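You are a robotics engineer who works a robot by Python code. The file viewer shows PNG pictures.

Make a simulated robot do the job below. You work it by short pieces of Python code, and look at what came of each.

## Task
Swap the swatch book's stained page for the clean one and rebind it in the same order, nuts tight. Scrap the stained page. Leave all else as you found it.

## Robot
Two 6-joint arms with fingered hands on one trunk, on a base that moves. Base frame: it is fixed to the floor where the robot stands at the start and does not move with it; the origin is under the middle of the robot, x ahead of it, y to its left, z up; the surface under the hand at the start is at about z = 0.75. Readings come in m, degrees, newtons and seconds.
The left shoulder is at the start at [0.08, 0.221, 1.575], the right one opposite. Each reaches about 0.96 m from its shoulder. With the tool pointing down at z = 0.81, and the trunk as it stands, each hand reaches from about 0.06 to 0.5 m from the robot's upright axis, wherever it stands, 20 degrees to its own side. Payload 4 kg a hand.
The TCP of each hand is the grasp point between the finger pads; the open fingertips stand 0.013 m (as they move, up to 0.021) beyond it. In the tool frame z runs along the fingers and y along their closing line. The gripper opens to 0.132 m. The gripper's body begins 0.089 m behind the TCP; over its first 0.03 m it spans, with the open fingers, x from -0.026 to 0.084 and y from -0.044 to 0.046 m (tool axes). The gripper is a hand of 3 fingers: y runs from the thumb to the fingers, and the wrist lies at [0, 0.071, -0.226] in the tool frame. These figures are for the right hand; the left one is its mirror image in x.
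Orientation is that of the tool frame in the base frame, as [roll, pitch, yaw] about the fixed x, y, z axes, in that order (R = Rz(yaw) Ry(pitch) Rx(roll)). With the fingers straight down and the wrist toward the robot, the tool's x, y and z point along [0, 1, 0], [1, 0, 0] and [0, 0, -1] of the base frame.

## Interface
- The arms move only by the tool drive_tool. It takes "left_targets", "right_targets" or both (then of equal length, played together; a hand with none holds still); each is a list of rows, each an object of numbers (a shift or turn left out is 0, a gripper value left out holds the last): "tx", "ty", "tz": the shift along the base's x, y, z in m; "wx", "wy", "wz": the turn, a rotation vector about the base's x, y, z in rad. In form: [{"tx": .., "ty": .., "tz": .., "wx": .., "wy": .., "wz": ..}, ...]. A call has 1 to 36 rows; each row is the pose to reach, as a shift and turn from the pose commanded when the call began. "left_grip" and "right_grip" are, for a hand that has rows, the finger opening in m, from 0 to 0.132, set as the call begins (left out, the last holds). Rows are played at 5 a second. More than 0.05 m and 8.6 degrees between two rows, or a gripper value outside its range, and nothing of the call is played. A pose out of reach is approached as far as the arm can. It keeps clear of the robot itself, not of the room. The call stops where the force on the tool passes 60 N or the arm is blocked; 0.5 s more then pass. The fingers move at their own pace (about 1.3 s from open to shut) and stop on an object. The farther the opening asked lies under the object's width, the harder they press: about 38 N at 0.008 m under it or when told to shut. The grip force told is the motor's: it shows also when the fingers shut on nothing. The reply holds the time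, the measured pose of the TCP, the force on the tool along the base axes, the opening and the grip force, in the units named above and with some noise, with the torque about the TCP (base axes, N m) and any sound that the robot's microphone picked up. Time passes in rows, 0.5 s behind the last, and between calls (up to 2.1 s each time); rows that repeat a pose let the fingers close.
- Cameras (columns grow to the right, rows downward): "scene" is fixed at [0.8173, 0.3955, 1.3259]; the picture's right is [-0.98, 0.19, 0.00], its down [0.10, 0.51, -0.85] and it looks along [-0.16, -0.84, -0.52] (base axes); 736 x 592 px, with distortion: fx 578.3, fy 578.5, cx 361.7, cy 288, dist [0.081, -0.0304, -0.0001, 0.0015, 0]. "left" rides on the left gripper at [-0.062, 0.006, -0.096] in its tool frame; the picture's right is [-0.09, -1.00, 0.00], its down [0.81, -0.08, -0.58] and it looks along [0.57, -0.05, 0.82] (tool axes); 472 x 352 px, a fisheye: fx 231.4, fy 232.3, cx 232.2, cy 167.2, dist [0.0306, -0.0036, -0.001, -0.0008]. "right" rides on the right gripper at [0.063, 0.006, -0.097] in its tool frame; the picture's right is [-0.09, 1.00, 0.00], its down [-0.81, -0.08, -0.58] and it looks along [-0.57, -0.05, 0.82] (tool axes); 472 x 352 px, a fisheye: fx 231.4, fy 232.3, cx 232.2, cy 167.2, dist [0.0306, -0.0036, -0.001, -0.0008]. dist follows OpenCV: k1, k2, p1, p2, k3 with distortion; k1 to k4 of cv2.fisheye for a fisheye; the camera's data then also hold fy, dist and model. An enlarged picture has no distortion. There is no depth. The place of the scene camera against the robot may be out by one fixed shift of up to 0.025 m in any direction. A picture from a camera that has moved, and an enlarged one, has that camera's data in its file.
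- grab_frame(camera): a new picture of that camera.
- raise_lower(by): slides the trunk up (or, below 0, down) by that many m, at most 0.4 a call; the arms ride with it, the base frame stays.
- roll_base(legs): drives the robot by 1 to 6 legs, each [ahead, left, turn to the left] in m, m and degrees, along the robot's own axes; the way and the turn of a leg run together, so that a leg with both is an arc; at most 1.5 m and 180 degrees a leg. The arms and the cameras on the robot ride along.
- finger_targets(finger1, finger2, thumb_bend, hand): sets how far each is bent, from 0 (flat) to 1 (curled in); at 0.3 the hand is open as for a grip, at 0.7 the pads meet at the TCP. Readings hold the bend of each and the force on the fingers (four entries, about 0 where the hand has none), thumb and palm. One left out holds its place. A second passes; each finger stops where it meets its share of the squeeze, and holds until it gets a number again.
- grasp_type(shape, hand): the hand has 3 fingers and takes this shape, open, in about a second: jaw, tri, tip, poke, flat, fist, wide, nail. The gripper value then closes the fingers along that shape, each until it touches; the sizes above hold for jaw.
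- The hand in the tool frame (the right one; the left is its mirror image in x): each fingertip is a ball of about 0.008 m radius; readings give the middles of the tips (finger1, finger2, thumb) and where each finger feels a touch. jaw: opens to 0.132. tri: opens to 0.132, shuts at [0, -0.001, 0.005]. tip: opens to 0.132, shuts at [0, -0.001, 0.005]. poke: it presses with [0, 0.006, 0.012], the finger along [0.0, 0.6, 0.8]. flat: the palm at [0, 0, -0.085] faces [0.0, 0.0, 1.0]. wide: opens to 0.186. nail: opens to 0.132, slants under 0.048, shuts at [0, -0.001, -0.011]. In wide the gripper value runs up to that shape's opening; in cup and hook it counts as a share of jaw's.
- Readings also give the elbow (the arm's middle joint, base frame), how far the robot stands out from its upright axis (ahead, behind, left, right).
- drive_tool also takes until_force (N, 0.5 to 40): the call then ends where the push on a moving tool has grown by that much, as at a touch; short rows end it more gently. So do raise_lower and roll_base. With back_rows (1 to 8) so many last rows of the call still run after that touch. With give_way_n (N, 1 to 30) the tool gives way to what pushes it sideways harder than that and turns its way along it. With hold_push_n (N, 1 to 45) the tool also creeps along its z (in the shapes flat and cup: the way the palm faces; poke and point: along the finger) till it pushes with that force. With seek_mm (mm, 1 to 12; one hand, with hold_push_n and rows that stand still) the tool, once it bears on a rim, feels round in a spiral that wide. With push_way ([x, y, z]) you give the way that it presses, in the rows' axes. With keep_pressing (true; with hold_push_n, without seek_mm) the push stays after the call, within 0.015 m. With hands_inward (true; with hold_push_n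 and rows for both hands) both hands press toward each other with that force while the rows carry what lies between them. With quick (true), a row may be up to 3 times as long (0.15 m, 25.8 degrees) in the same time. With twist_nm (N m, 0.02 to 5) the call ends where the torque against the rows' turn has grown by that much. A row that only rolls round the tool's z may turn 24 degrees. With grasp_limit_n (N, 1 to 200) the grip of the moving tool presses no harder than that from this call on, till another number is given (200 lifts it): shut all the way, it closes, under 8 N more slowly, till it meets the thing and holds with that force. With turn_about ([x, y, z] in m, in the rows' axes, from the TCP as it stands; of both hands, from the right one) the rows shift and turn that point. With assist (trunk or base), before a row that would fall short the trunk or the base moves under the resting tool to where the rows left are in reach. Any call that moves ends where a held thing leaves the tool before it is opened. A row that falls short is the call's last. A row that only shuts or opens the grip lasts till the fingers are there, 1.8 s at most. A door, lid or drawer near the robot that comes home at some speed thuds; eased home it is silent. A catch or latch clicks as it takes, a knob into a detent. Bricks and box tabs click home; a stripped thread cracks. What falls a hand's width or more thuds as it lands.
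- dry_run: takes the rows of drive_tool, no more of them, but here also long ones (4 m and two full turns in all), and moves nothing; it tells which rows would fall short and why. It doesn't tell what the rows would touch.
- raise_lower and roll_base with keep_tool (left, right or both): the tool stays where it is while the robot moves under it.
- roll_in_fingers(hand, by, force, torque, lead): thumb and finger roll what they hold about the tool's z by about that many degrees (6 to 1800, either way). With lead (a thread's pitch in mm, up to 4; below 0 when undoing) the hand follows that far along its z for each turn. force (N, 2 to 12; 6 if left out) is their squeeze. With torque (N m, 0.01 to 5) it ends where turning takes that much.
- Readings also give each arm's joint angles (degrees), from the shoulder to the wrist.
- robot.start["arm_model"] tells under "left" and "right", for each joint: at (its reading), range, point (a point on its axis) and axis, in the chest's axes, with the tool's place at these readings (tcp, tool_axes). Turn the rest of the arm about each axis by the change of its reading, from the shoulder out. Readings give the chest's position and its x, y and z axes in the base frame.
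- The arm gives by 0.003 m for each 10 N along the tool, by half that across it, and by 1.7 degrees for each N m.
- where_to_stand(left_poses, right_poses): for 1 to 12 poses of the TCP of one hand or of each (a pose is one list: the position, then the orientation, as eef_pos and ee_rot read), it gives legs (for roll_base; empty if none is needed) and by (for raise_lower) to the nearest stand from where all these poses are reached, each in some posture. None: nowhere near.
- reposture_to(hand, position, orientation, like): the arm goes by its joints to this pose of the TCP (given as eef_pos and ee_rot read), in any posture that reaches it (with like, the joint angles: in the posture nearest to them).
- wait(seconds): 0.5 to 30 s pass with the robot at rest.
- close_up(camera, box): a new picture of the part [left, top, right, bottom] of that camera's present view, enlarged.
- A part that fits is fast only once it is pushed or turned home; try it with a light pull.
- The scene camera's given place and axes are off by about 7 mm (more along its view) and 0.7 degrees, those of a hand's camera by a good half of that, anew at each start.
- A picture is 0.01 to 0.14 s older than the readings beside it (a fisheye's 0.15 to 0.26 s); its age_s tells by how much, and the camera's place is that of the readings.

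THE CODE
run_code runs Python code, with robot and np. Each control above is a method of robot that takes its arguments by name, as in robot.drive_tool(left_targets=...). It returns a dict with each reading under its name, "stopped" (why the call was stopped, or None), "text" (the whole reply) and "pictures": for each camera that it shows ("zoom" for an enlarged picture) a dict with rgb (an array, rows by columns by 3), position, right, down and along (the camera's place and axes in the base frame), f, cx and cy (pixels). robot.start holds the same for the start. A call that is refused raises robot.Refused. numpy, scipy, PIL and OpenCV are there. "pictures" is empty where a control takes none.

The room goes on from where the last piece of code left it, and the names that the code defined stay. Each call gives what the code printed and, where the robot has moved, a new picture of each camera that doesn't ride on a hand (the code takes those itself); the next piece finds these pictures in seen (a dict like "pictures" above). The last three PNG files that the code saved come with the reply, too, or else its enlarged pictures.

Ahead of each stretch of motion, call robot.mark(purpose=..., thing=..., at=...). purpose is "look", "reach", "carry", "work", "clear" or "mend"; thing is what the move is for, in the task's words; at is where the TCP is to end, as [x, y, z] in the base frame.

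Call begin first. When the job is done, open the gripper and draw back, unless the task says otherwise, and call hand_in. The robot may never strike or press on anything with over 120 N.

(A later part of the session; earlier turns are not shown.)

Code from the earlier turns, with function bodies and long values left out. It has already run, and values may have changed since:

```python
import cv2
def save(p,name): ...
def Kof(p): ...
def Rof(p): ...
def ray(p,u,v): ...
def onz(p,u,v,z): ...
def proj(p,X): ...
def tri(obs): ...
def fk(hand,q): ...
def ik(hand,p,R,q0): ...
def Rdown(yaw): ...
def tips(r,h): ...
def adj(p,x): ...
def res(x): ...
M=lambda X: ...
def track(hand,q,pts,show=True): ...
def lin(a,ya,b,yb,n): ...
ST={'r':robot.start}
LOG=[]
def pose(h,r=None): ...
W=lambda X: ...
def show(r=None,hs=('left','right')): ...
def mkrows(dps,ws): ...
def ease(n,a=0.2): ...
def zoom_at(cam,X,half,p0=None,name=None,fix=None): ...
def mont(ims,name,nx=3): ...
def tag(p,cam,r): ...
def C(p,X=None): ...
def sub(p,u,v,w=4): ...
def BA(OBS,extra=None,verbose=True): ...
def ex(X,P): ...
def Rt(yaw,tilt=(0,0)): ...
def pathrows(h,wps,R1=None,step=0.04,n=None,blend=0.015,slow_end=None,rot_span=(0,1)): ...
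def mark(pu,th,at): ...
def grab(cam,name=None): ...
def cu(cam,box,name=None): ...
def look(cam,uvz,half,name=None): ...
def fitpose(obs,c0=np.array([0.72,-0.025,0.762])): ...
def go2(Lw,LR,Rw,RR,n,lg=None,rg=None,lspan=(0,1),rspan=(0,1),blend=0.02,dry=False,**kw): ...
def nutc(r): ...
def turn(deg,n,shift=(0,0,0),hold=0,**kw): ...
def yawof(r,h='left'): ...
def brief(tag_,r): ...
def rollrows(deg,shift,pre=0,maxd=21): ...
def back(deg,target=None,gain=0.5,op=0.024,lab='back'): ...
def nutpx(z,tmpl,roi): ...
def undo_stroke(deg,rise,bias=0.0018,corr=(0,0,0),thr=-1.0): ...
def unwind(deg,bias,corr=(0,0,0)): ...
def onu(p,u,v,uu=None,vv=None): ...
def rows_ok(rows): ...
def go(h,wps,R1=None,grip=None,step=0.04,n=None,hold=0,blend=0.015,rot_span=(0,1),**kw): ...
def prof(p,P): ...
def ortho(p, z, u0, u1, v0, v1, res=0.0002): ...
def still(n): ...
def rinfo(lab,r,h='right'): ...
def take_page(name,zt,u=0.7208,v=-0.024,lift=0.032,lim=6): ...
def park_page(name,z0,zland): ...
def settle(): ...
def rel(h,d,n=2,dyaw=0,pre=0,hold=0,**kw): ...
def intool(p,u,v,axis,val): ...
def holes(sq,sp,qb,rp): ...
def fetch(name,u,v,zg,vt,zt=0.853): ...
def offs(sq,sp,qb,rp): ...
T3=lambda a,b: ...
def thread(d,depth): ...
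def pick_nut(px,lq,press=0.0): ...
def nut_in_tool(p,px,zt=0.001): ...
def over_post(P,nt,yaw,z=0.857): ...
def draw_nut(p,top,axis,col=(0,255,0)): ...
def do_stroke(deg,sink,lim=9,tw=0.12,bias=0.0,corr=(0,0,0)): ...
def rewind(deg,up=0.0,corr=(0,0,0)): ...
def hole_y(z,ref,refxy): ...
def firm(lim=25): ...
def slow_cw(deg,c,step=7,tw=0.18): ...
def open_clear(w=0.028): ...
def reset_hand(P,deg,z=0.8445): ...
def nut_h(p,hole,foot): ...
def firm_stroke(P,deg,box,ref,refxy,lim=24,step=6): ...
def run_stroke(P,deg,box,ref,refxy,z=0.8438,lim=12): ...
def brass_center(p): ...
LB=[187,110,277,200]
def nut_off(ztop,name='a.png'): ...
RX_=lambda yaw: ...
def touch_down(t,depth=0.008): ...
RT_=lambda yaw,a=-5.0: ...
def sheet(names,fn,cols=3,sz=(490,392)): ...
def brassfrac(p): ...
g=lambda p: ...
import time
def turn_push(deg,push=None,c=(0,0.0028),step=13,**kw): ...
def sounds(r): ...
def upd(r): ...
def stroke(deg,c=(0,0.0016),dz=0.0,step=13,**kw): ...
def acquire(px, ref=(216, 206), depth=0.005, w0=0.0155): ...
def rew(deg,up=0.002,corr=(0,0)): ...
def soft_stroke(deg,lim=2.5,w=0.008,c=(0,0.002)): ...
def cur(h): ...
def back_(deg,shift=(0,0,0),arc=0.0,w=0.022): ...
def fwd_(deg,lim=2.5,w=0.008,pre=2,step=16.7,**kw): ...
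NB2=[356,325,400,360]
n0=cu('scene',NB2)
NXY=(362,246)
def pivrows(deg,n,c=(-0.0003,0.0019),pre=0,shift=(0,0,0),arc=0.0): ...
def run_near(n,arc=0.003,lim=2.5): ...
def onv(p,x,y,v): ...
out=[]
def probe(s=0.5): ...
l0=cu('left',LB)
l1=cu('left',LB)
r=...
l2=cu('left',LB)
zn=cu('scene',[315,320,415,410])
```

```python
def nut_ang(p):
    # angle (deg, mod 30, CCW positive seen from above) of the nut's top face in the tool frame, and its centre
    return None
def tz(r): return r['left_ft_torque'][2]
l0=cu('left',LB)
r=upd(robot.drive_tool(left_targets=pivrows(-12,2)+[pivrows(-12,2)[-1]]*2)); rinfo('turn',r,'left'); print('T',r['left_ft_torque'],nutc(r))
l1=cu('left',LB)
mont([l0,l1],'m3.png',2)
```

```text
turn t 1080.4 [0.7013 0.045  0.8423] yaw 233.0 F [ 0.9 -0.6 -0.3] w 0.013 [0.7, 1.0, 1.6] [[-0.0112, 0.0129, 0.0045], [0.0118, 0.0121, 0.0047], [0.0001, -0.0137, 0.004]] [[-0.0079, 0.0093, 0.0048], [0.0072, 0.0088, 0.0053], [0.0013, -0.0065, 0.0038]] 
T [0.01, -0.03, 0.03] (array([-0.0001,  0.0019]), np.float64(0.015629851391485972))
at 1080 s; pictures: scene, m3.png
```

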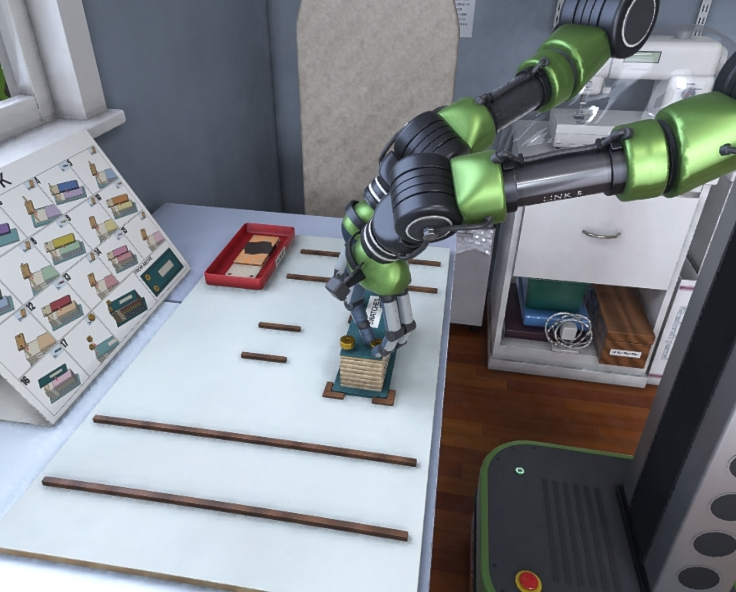

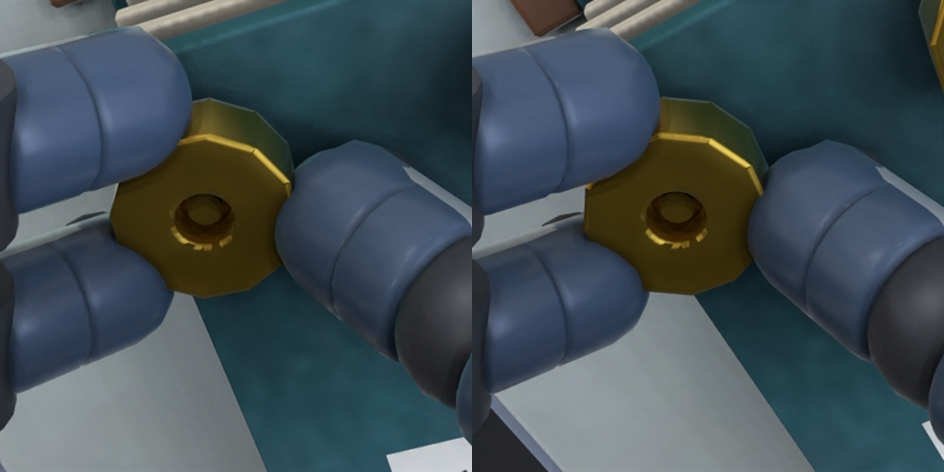

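```python
def sq(lim,w=None,n=2):
    kw={} if w is None else dict(left_grip=w)
    r=upd(robot.drive_tool(left_targets=still(n),grasp_limit_n=lim,**kw)); rinfo('lim %.1f'%lim,r,'left'); print('    rad %.1f'%(nutc(r)[1]*1000),(nutc(r)[0]*1000).round(1),'motor',r['left_finger_force'],'T',r['left_ft_torque']); return r
r=sq(5); l0=cu('left',LB)
ims=[l0]
if nutc(r)[1]>0.0143 and r['left_wrist_force'][2]<4:
    r=sq(8); ims.append(cu('left',LB))
mont(ims,'m1.png',2)
```

```text
lim 5.0 t 1081.2 [0.7014 0.045  0.8425] yaw 233.1 F [ 0.7 -0.7  0.1] w 0.0109 [1.3, 1.5, 3.3] [[-0.0112, 0.0129, 0.0045], [0.0118, 0.0121, 0.0047], [-0.0004, -0.0139, 0.0038]] [[-0.0076, 0.0082, 0.0052], [0.0064, 0.0089, 0.0046], [0.0008, -0.0065, 0.0037]] 
    rad 15.7 [-0.1  1.8] motor 3.7 T [-0.05, 0.03, 0.01]
lim 8.0 t 1081.8 [0.7013 0.045  0.8424] yaw 233.1 F [ 1.  -0.8  0.3] w 0.0102 [1.9, 2.0, 4.7] [[-0.0121, 0.0119, 0.0049], [0.0119, 0.012, 0.0045], [-0.0004, -0.0139, 0.0038]] [[-0.0082, 0.008, 0.005], [0.0074, 0.0088, 0.0051], [0.0015, -0.0067, 0.004]] 
    rad 15.7 [-0.1  1.8] motor 6.2 T [-0.01, 0.02, 0.02]
at 1082 s; pictures: scene, m1.png
```

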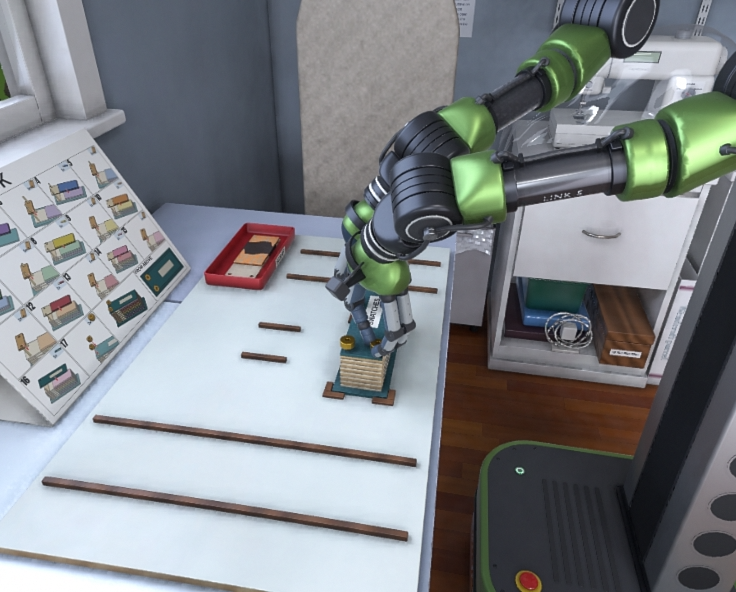

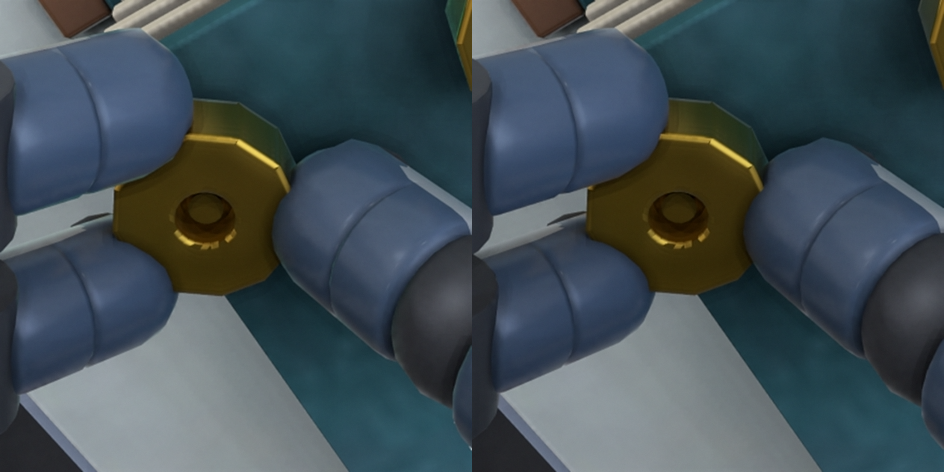

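```python
def tn(deg,n=2,hold=2,**kw):
    rows=pivrows(-deg,n); rows+=[rows[-1]]*hold
    r=upd(robot.drive_tool(left_targets=rows,**kw)); rinfo('turn',r,'left'); print('    rad %.1f'%(nutc(r)[1]*1000),(nutc(r)[0]*1000).round(1),'motor',r['left_finger_force'],'T',r['left_ft_torque']); return r
l0=cu('left',LB)
r=tn(12)
l1=cu('left',LB)
mont([l0,l1],'m2.png',2)
```

```text
turn t 1083.2 [0.7008 0.0453 0.842 ] yaw 221.0 F [ 0.1 -1.7 -0.1] w 0.0095 [1.4, 1.0, 2.4] [[-0.0125, 0.0113, 0.0052], [0.0117, 0.0113, 0.0052], [0.0007, -0.0118, 0.0024]] [[-0.0087, 0.0078, 0.0052], [0.0071, 0.008, 0.0051], [-0.0002, -0.0074, 0.0026]] 
    rad 14.7 [-0.4  2.9] motor 5.5 T [-0.03, 0.0, -0.03]
at 1083 s; pictures: scene, m2.png
```

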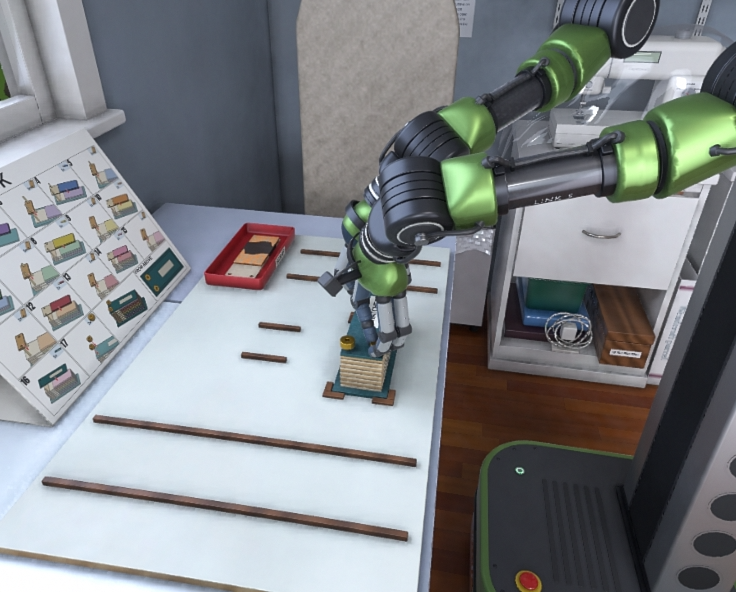

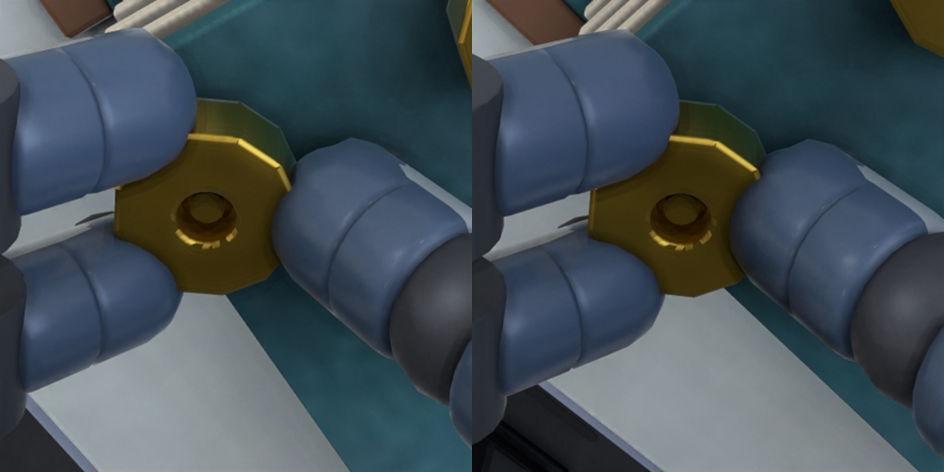

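```python
ims=[cu('left',LB)]
for d in (38,38):
    r=tn(d,n=3,hold=1); ims.append(cu('left',LB))
    if r['stopped'] or np.linalg.norm(r['left_wrist_force'])>8 or nutc(r)[1]<0.013: break
ims.append(cu('scene',[315,320,415,410])['rgb'][::1,::1][:472,150:622])
mont(ims,'m3.png',2)
```

```text
turn t 1084.6 [0.6987 0.0445 0.8417] yaw 183.1 F [ 0.2 -1.1 -0.9] w 0.0094 [0.8, 0.6, 1.8] [[-0.0125, 0.0113, 0.0052], [0.012, 0.0096, 0.0042], [0.0007, -0.0118, 0.0024]] [[-0.0075, 0.0091, 0.0048], [0.008, 0.0086, 0.0037], [-0.0011, -0.0075, 0.0031]] 
    rad 14.5 [-0.8  2.7] motor 3.7 T [0.05, 0.02, -0.01]
turn t 1086.0 [0.697  0.0447 0.8427] yaw 145.2 F [ 0.9 -1.6 -0.5] w 0.0079 [1.6, 1.8, 3.4] [[-0.0125, 0.0113, 0.0052], [0.0121, 0.0108, 0.0048], [0.0, -0.0117, 0.0038]] [[-0.0087, 0.0077, 0.0056], [0.0075, 0.0072, 0.0037], [0.0009, -0.0074, 0.0036]] 
    rad 14.7 [-0.4  3. ] motor 1.9 T [-0.03, -0.03, 0.03]
at 1086 s; pictures: scene, m3.png
```

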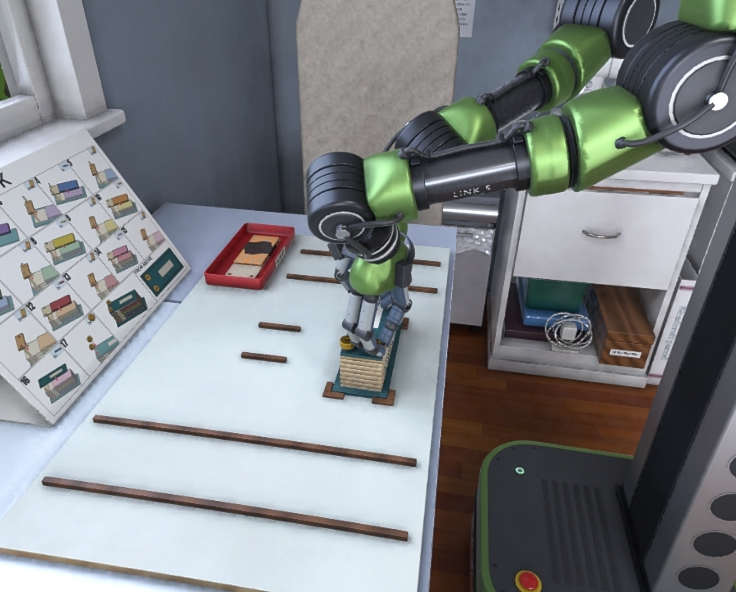

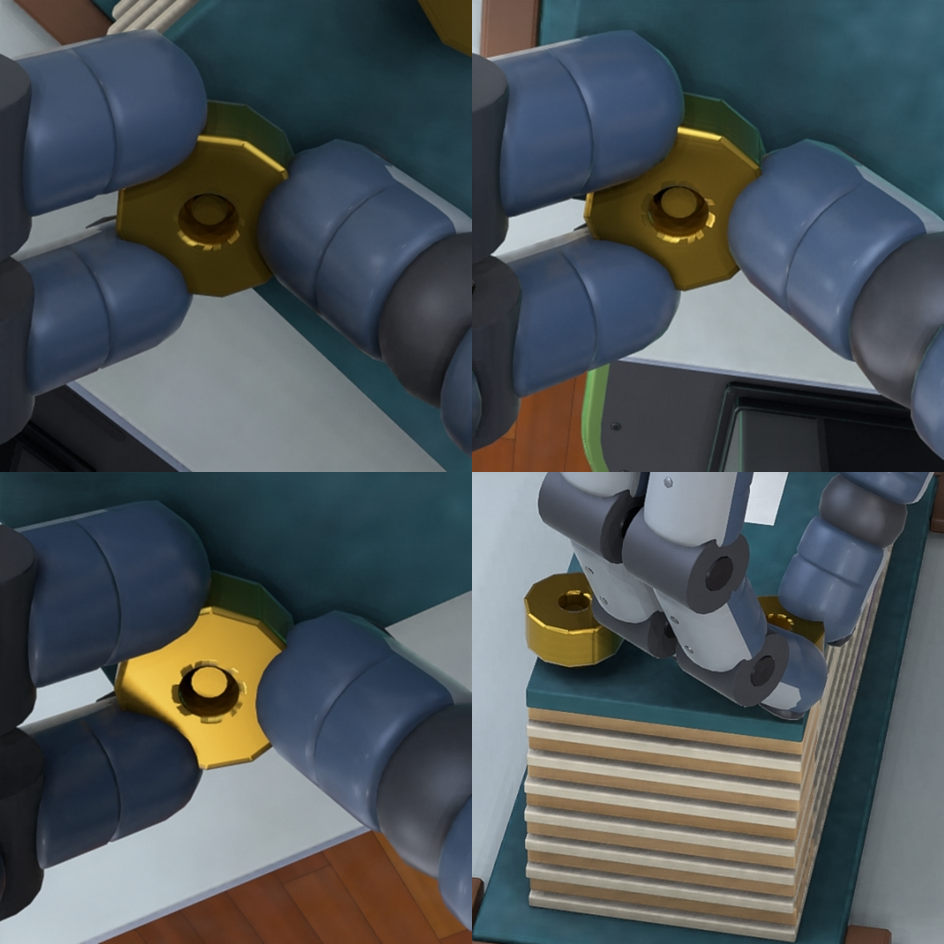

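```python
r=back_(100,arc=0.0035); l0=cu('left',LB); n1=cu('scene',NB2); print(hole_y(n1,n0,NXY))
ims=[l0]
if not r['stopped'] and np.linalg.norm(r['left_wrist_force'])<3:
    r=sq(7,w=0.005,n=3); ims.append(cu('left',LB))
ims.append(n1)
mont(ims,'m1.png',2)
```

```text
back t 1087.8 [0.7016 0.0462 0.8428] yaw 245.2 F [ 0.4 -0.   0.2] w 0.0235 [0.1, 0.1, 0.1] [[-0.0113, 0.0191, 0.0045], [0.0119, 0.0194, 0.0052], [-0.0003, -0.0201, 0.0039]] None 
(-10, 54, 0.56)
lim 7.0 t 1089.2 [0.7016 0.0464 0.8423] yaw 245.0 F [ 0.8 -0.7 -0.8] w 0.0103 [1.5, 1.6, 4.0] [[-0.0121, 0.0107, 0.0043], [0.0116, 0.0102, 0.0031], [-0.0001, -0.0117, 0.0025]] [[-0.0091, 0.0083, 0.0043], [0.0082, 0.0078, 0.0031], [0.0, -0.0072, 0.0035]] 
    rad 14.2 [-0.4  2.5] motor 6.8 T [0.0, -0.01, 0.0]
at 1089 s; pictures: scene, m1.png
```

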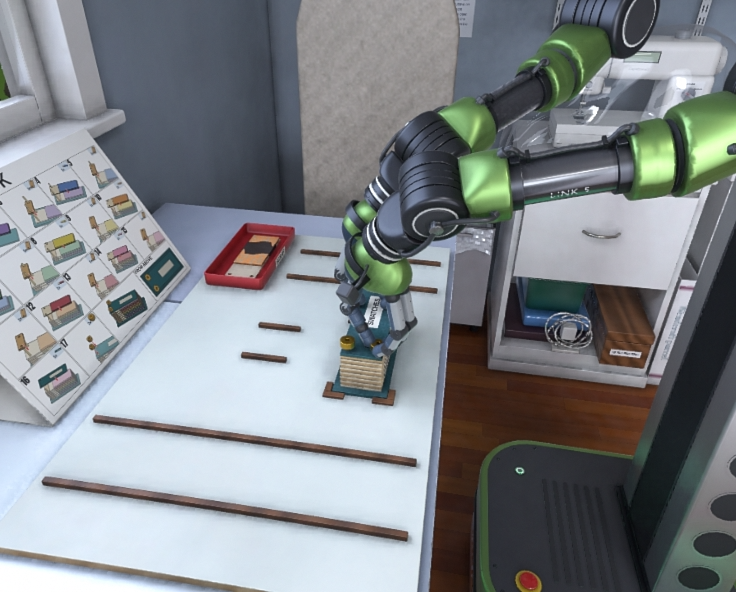

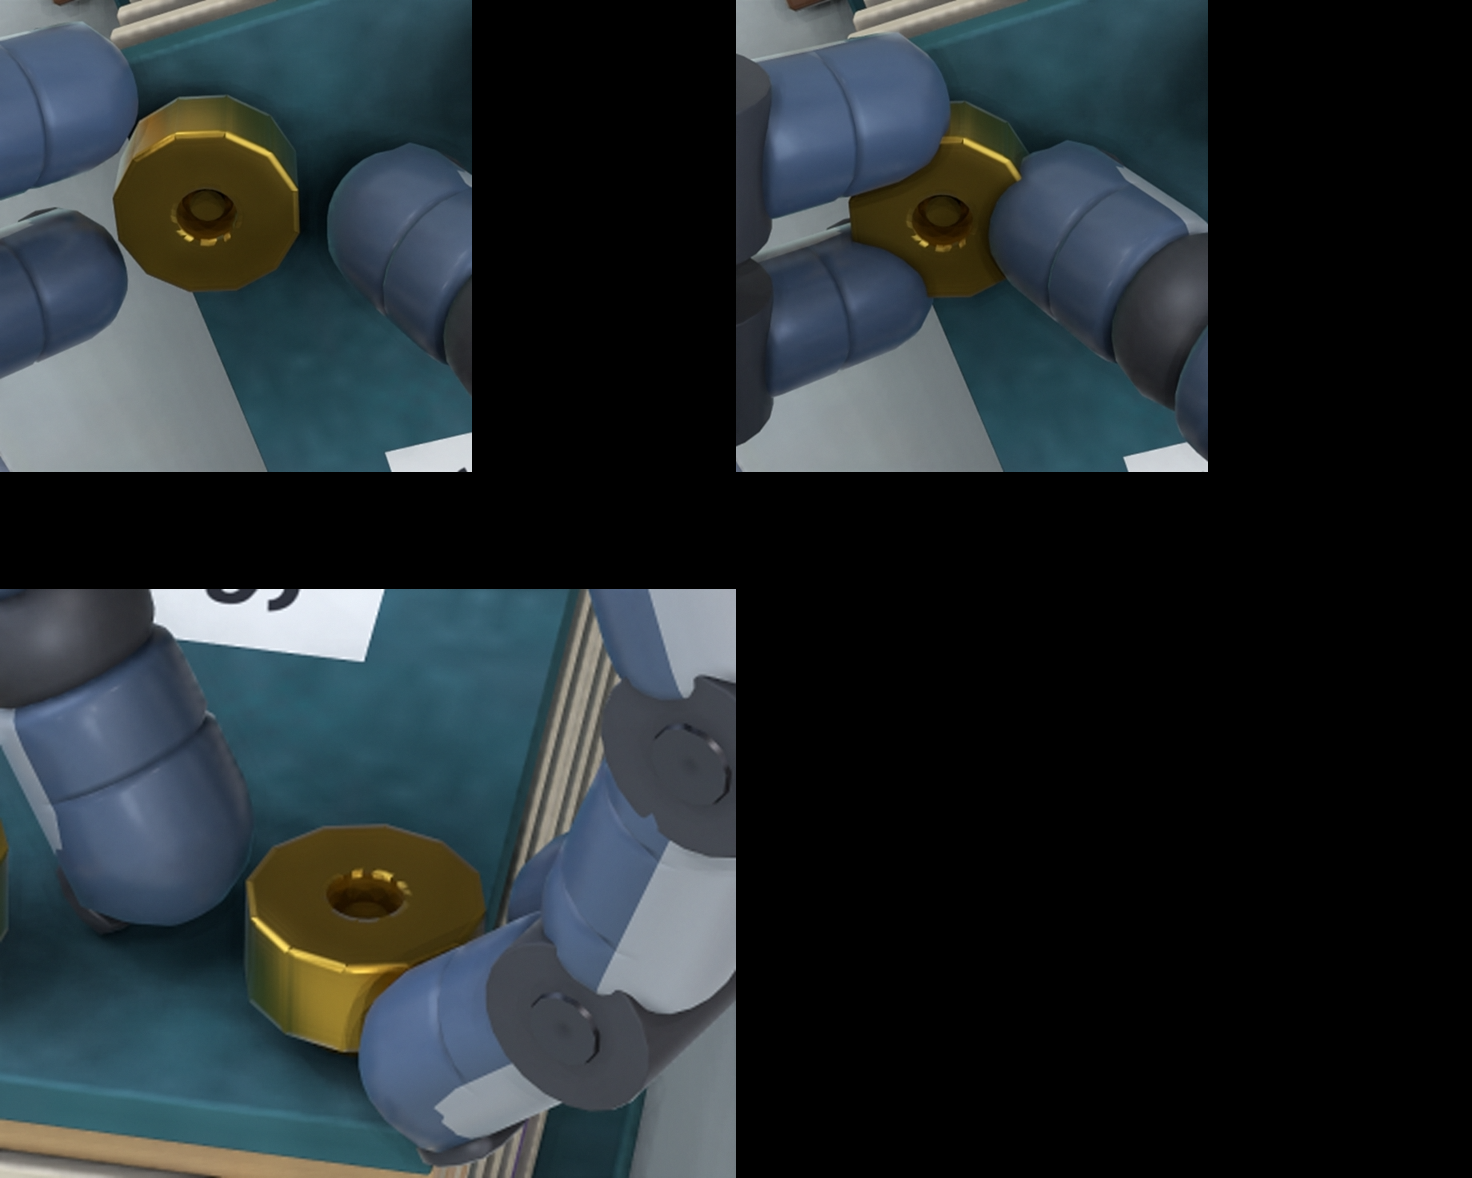

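```python
def hole_y(z,ref,refxy):
    g=lambda im: cv2.GaussianBlur(cv2.cvtColor(im,cv2.COLOR_RGB2GRAY),(0,0),1.2)
    t=g(ref['rgb'])[refxy[1]-14:refxy[1]+36,refxy[0]-46:refxy[0]+47]
    G=g(z['rgb'])[refxy[1]-40:refxy[1]+140,refxy[0]-80:refxy[0]+80]
    m=cv2.matchTemplate(G,t,cv2.TM_CCOEFF_NORMED); _,v,_,l=cv2.minMaxLoc(m); return l[0]-34,l[1]-26,round(v,2)
print(hole_y(n1,n0,NXY))
def crop(p): return cv2.resize(p['rgb'][80:320,90:330],(480,480),interpolation=cv2.INTER_CUBIC)
ims=[crop(cu('left',LB))]
for d in (25,25,25,25):
    r=tn(d,n=2,hold=0); ims.append(crop(cu('left',LB)))
    if r['stopped'] or np.linalg.norm(r['left_wrist_force'])>8 or nutc(r)[1]<0.0125: break
mont(ims,'m2.png',3)
```

```text
(3, 60, 0.87)
turn t 1090.1 [0.6999 0.0458 0.8417] yaw 220.2 F [2.1 0.1 0.5] w 0.0103 [2.4, 3.0, 5.1] [[-0.0121, 0.0107, 0.0043], [0.0116, 0.0102, 0.0031], [-0.0001, -0.0117, 0.0025]] [[-0.0089, 0.0079, 0.0047], [0.0081, 0.008, 0.0047], [-0.0001, -0.0078, 0.0031]] 
    rad 14.2 [-0.4  2.5] motor 6.9 T [-0.01, -0.01, 0.06]
turn t 1091.0 [0.6998 0.0439 0.8433] yaw 195.1 F [ 1.7 -1.   0.5] w 0.0103 [2.5, 4.2, 5.9] [[-0.0121, 0.0107, 0.0043], [0.0122, 0.0083, 0.0037], [-0.0001, -0.0117, 0.0025]] [[-0.0082, 0.0087, 0.0035], [0.0075, 0.0084, 0.0042], [0.0014, -0.0081, 0.0032]] 
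    rad 14.1 [-0.6  2.4] motor 6.7 T [-0.02, -0.02, 0.06]
turn t 1092.0 [0.6968 0.0433 0.8424] yaw 170.0 F [-0.8 -2.7 -0.6] w 0.01 [1.5, 2.0, 3.6] [[-0.012, 0.0094, 0.0038], [0.0115, 0.0084, 0.0028], [0.0006, -0.0108, 0.0031]] [[-0.0086, 0.0088, 0.0038], [0.008, 0.0078, 0.0063], [-0.0003, -0.0072, 0.0027]] 
    rad 13.4 [-0.5  2.5] motor 7.2 T [-0.02, 0.04, 0.05]
turn t 1092.9 [0.6975 0.0449 0.8411] yaw 145.2 F [-1.1 -0.5  0.9] w 0.0088 [2.7, 5.5, 3.8] [[-0.012, 0.0112, 0.0041], [0.0116, 0.0067, 0.0034], [-0.0002, -0.01, 0.0031]] [[-0.0104, 0.0091, 0.0037], [0.0077, 0.0062, 0.0053], [0.0001, -0.0067, 0.0033]] 
    rad 13.3 [-1.3  3.3] motor 6.8 T [0.0, 0.01, 0.06]
at 1093 s; pictures: scene, m2.png
```

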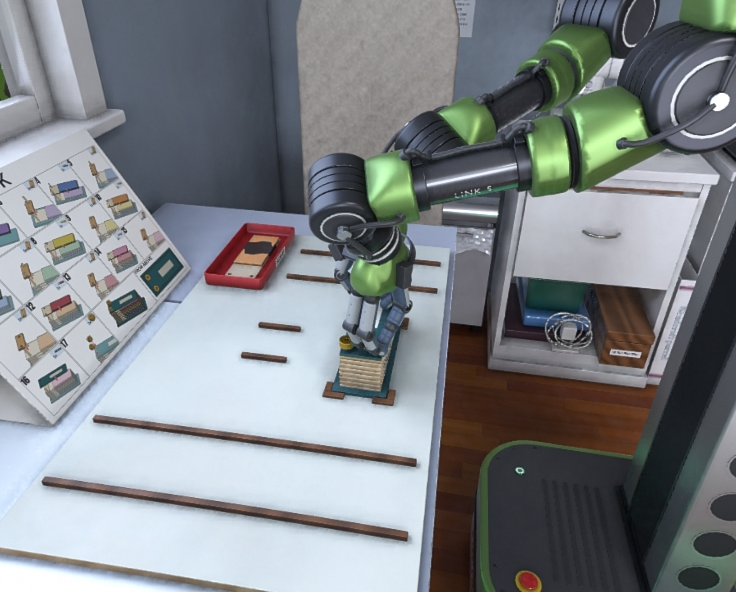

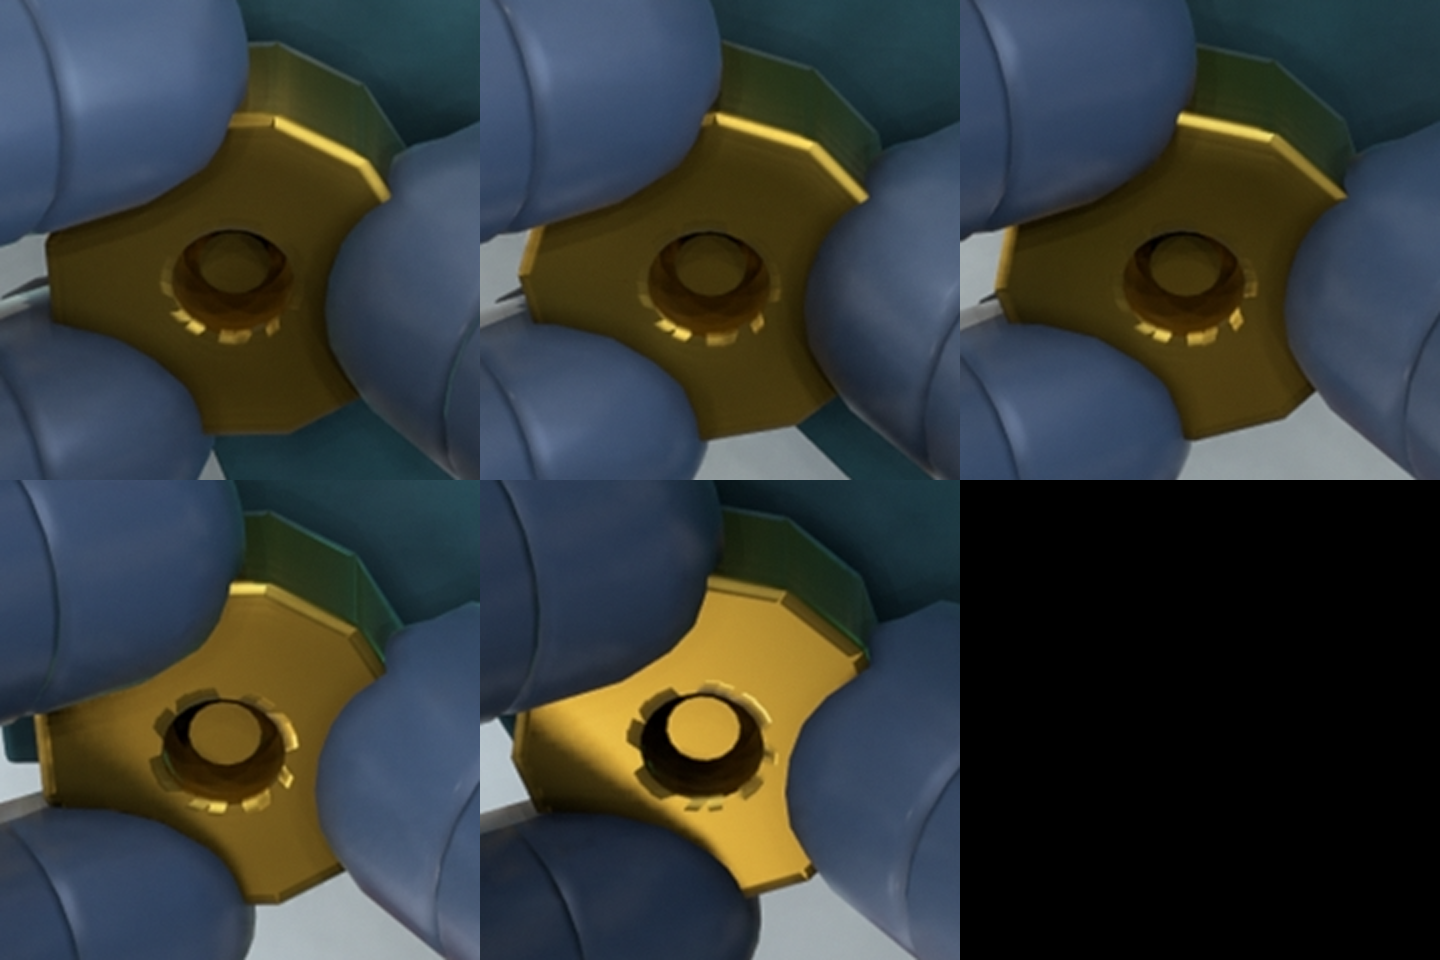

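```python
sh_=M(RX_(245)@np.array([0.0057,0.0023,0])); sh_[2]=0; print(sh_)
try:
    r=back_(100,shift=sh_,arc=0.0035,w=0.023)
except robot.Refused as e:
    print('refused',e)
l0=cu('left',LB); n1=cu('scene',NB2); print(hole_y(n1,n0,NXY))
mont([l0,n1],'m3.png',2)
```

```text
[-0.0045 -0.0042  0.    ]
back t 1094.7 [0.6972 0.0412 0.8427] yaw 245.0 F [-0.3  0.1  1.3] w 0.0241 [0.0, 0.0, 1.0] [[-0.0125, 0.0195, 0.0052], [0.0124, 0.0198, 0.0057], [-0.0002, -0.0193, 0.0029]] [None, None, [0.0048, -0.0219, 0.0141]] 
(-8, 58, 0.76)
at 1095 s; pictures: scene, m3.png
```

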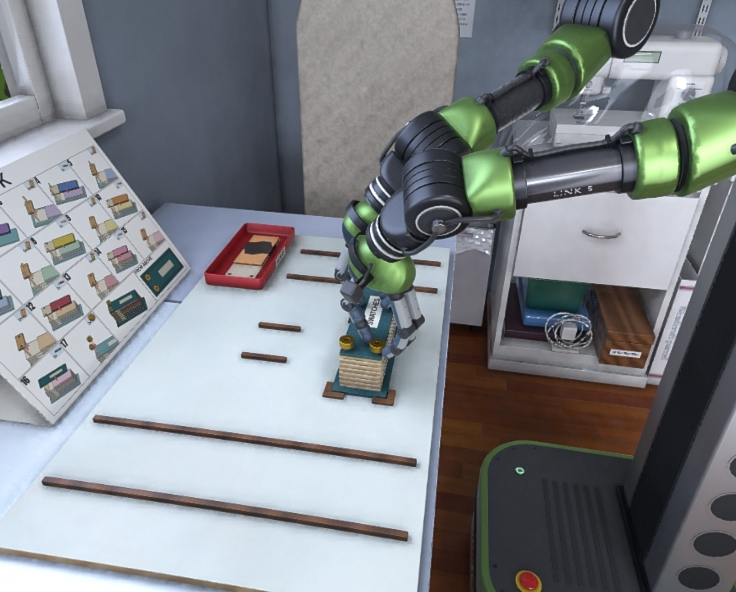

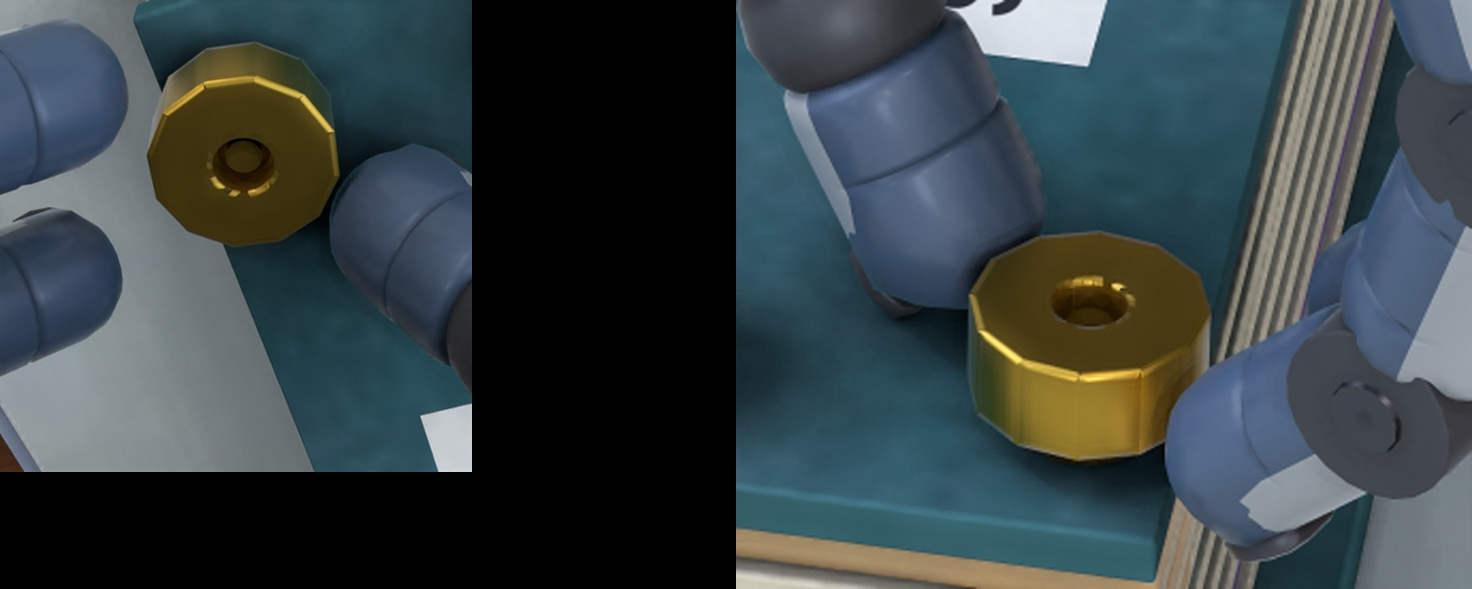

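```python
d=pose('left')[1]@np.array([-0.0005,-0.001,0]); d[2]=0.0003
r=upd(robot.drive_tool(left_targets=mkrows([d]*3,[[0,0,0]]*3),left_grip=0.003,grasp_limit_n=12)); rinfo('pinch',r,'left'); print(r['left_finger_force'],r['left_ft_torque'])
l1=cu('left',LB); n1=cu('scene',NB2)
mont([l1,n1],'m1.png',2)
```

```text
pinch t 1095.9 [0.6967 0.0422 0.8431] yaw 245.3 F [ 2.9 -1.8  0.9] w 0.0113 [6.8, 0.0, 9.6] [[-0.0123, 0.0139, 0.0051], [0.0117, 0.0058, 0.0025], [0.0, -0.0129, 0.0031]] [[-0.0114, 0.0096, 0.0054], None, [-0.001, -0.0079, 0.0033]] 
12.1 [-0.02, 0.02, 0.04]
at 1096 s; pictures: scene, m1.png
```

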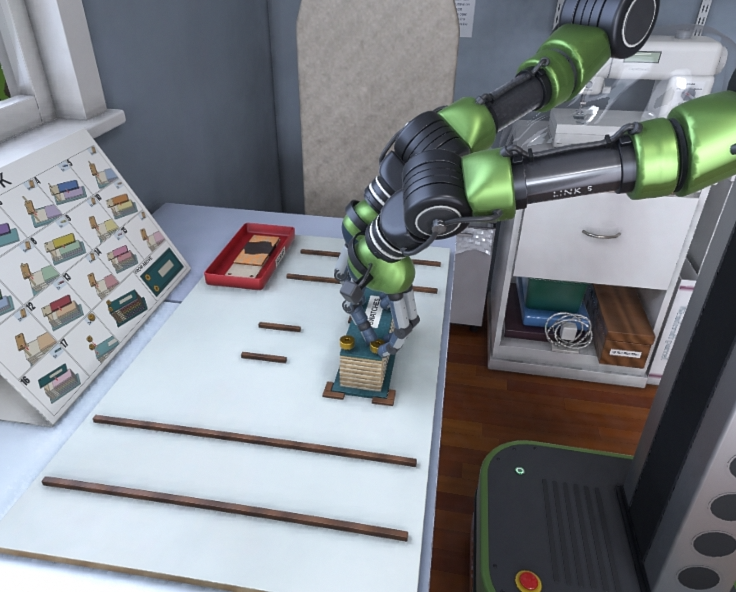

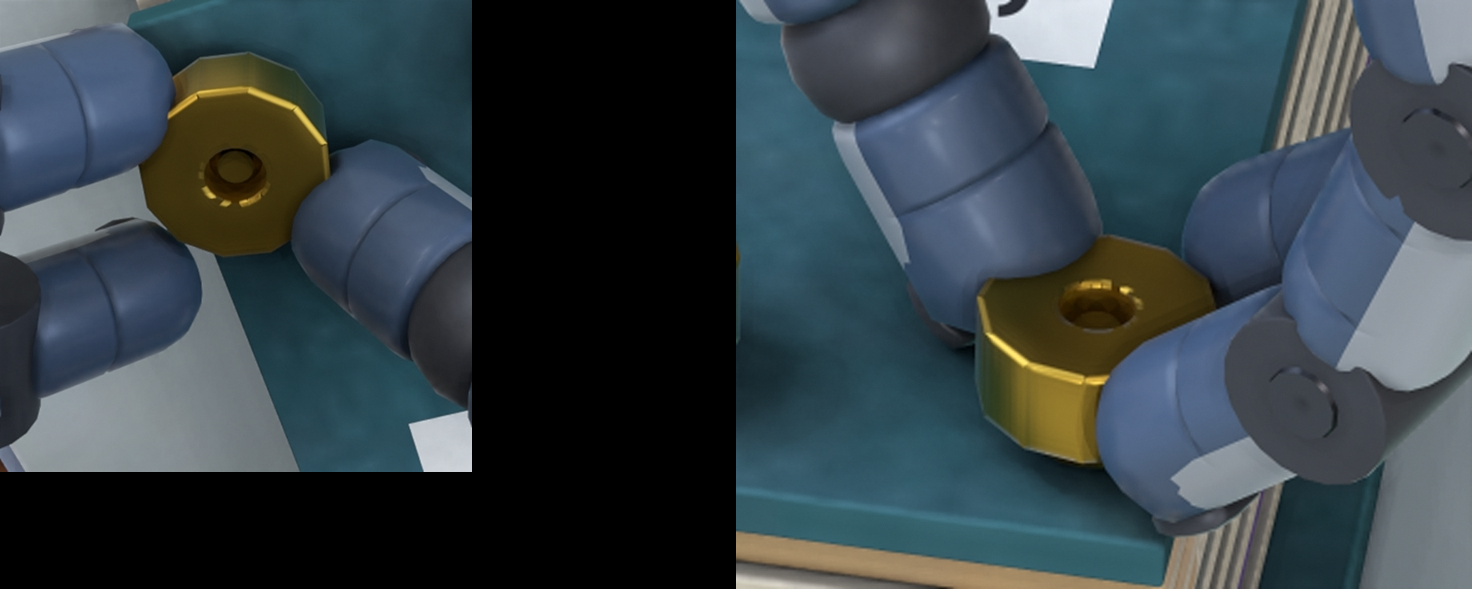

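```python
CP=(-0.0058,-0.0002)
def tp(deg,n=3,hold=0,c=None,**kw):
    rows=pivrows(-deg,n,c=c or CP); rows+=[rows[-1]]*hold
    r=upd(robot.drive_tool(left_targets=rows,**kw)); rinfo('turn',r,'left'); 
    piv=pose('left',r)[1]@np.array([*(c or CP),0]); Tn=np.array(r['left_ft_torque'])-np.cross(piv,r['left_wrist_force'])
    print('    motor',r['left_finger_force'],'T nut',Tn.round(2)); return r
def crop2(p): return cv2.resize(p['rgb'][40:280,115:355],(480,480),interpolation=cv2.INTER_CUBIC)
ims=[crop2(cu('left',LB))]
for d in (25,25):
    r=tp(d); ims.append(crop2(cu('left',LB)))
    if r['stopped'] or np.linalg.norm(r['left_wrist_force'])>8: break
ims.append(cu('scene',[315,320,415,410])['rgb'][50:530,130:610])
mont(ims,'m2.png',2)
```

```text
turn t 1097.0 [0.6956 0.0416 0.8426] yaw 220.0 F [ 1.  -1.8  0.3] w 0.0103 [7.2, 0.4, 9.8] [[-0.0125, 0.014, 0.0059], [0.0122, 0.0043, 0.0023], [0.0, -0.0129, 0.0031]] [[-0.0098, 0.0089, 0.0066], [0.0035, 0.0029, 0.0018], [-0.0011, -0.008, 0.0035]] 
    motor 12.1 T nut [ 0.02 -0.02  0.08]
turn t 1098.0 [0.6939 0.0443 0.8431] yaw 194.8 F [-1.5 -2.   0.1] w 0.0103 [6.4, 0.7, 9.1] [[-0.0123, 0.0141, 0.005], [0.0126, 0.0032, 0.0007], [0.0, -0.0129, 0.0031]] [[-0.0102, 0.0095, 0.0057], [0.0039, 0.0015, 0.0016], [-0.0023, -0.0081, 0.0037]] 
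    motor 11.4 T nut [0.01 0.03 0.06]
at 1098 s; pictures: scene, m2.png
```

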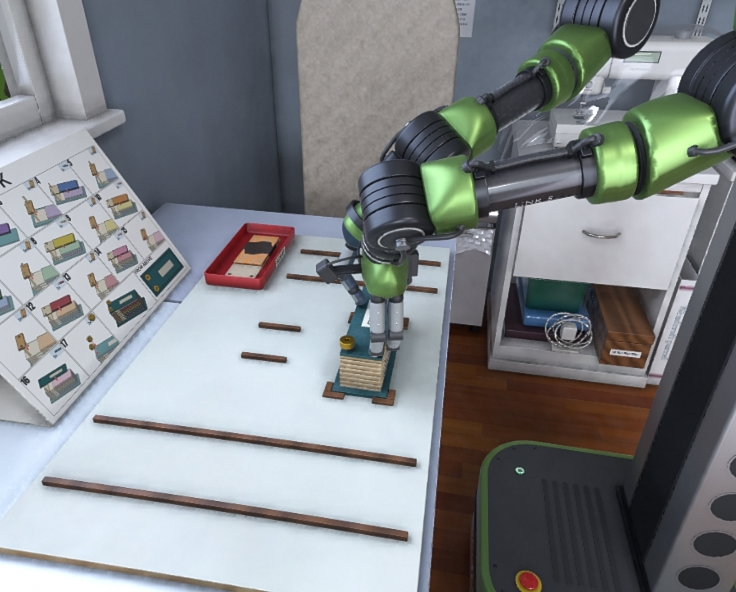

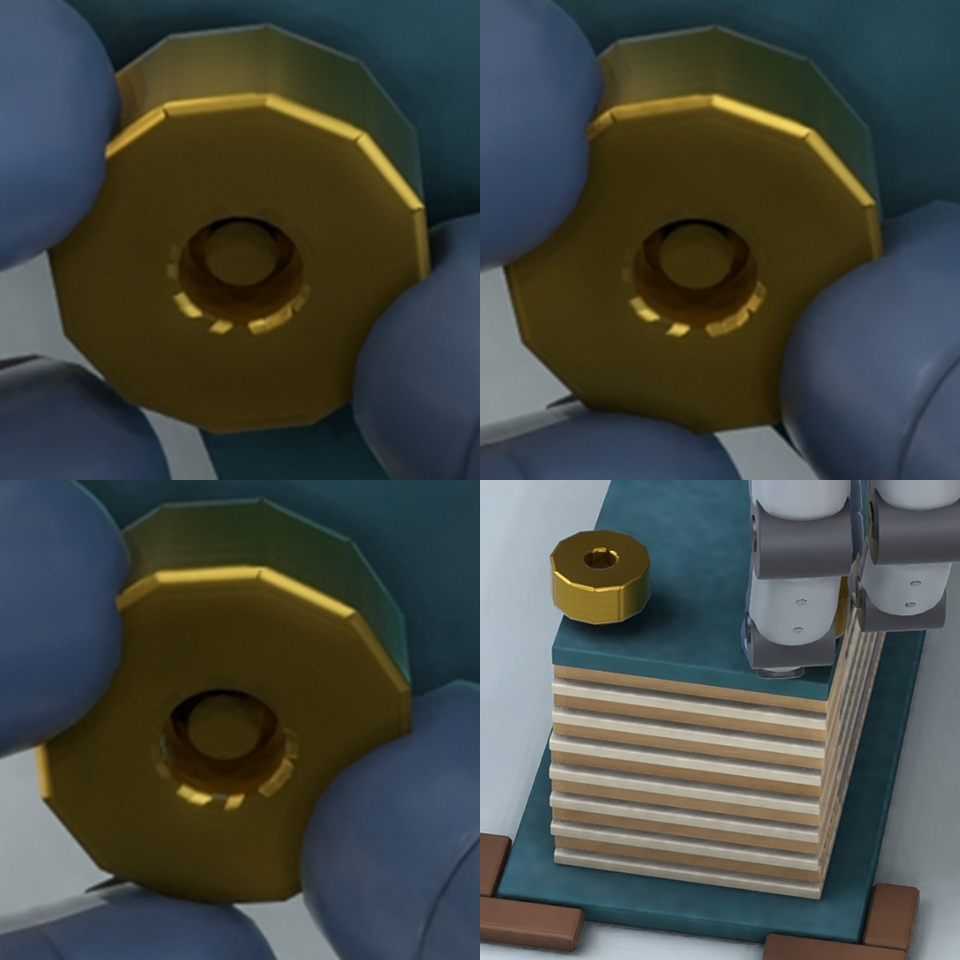

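```python
r=upd(robot.drive_tool(left_targets=still(2),grasp_limit_n=20)); rinfo('pinch',r,'left'); print(r['left_finger_force'],r['left_ft_torque'])
ims=[crop2(cu('left',LB))]
if np.linalg.norm(r['left_wrist_force'])<7:
    r=tp(20,n=3); ims.append(crop2(cu('left',LB)))
ims.append(cu('scene',[315,320,415,410])['rgb'][50:530,130:610])
mont(ims,'m3.png',3)
```

```text
pinch t 1098.6 [0.6943 0.0443 0.8426] yaw 194.7 F [-0.3 -4.6  0. ] w 0.0093 [11.1, 0.0, 15.4] [[-0.0123, 0.0141, 0.005], [0.0123, -0.0011, -0.0011], [0.0002, -0.0119, 0.0032]] [[-0.0097, 0.01, 0.0052], None, [-0.0024, -0.0086, 0.0029]] 
20.3 [0.01, -0.01, 0.09]
turn t 1099.7 [0.6931 0.0452 0.8422] yaw 174.9 F [-1.2 -3.3  0.2] w 0.0088 [11.6, 0.0, 15.6] [[-0.0123, 0.0141, 0.005], [0.0122, -0.0018, -0.0012], [0.0002, -0.0119, 0.0032]] [[-0.0105, 0.0101, 0.0055], None, [-0.0022, -0.0075, 0.0037]] 
    motor 20.0 T nut [ 0.03 -0.02  0.11]
at 1100 s; pictures: scene, m3.png
```

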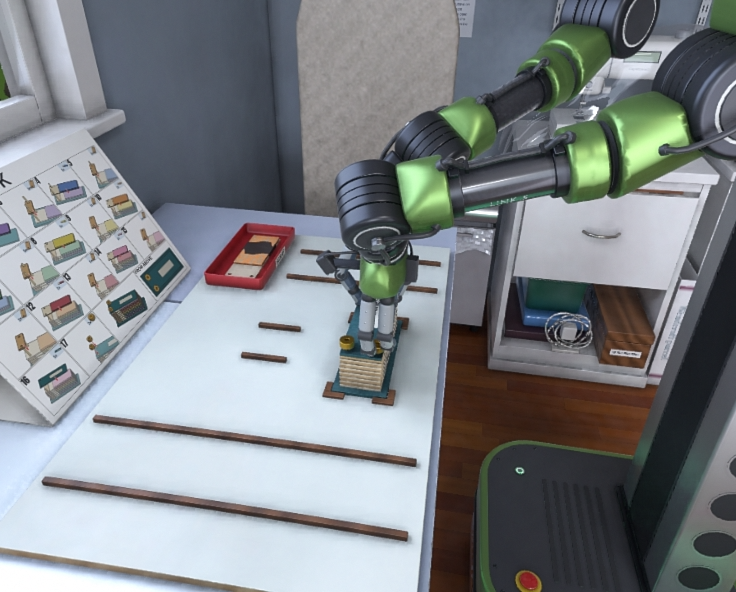

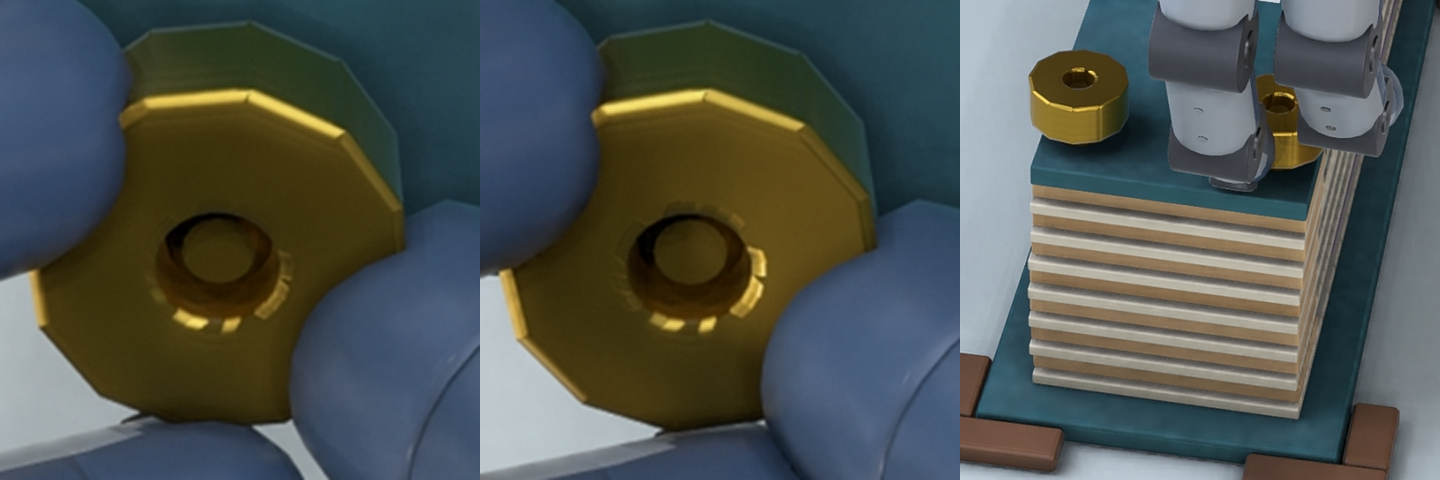

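```python
ims=[crop2(cu('left',LB))]
r=tp(25,n=3); ims.append(crop2(cu('left',LB)))
ims.append(cu('scene',[315,320,415,410])['rgb'][50:530,130:610])
mont(ims,'m1.png',3)
```

```text
turn t 1101.1 [0.6938 0.048  0.8424] yaw 150.1 F [-2.8 -3.9  0.3] w 0.0087 [11.8, 0.0, 15.6] [[-0.0123, 0.0141, 0.005], [0.0122, -0.0018, -0.0012], [0.0002, -0.0119, 0.0032]] [[-0.0093, 0.0095, 0.0053], None, [-0.0015, -0.0073, 0.0029]] 
    motor 20.2 T nut [0.01 0.01 0.14]
at 1101 s; pictures: scene, m1.png
```

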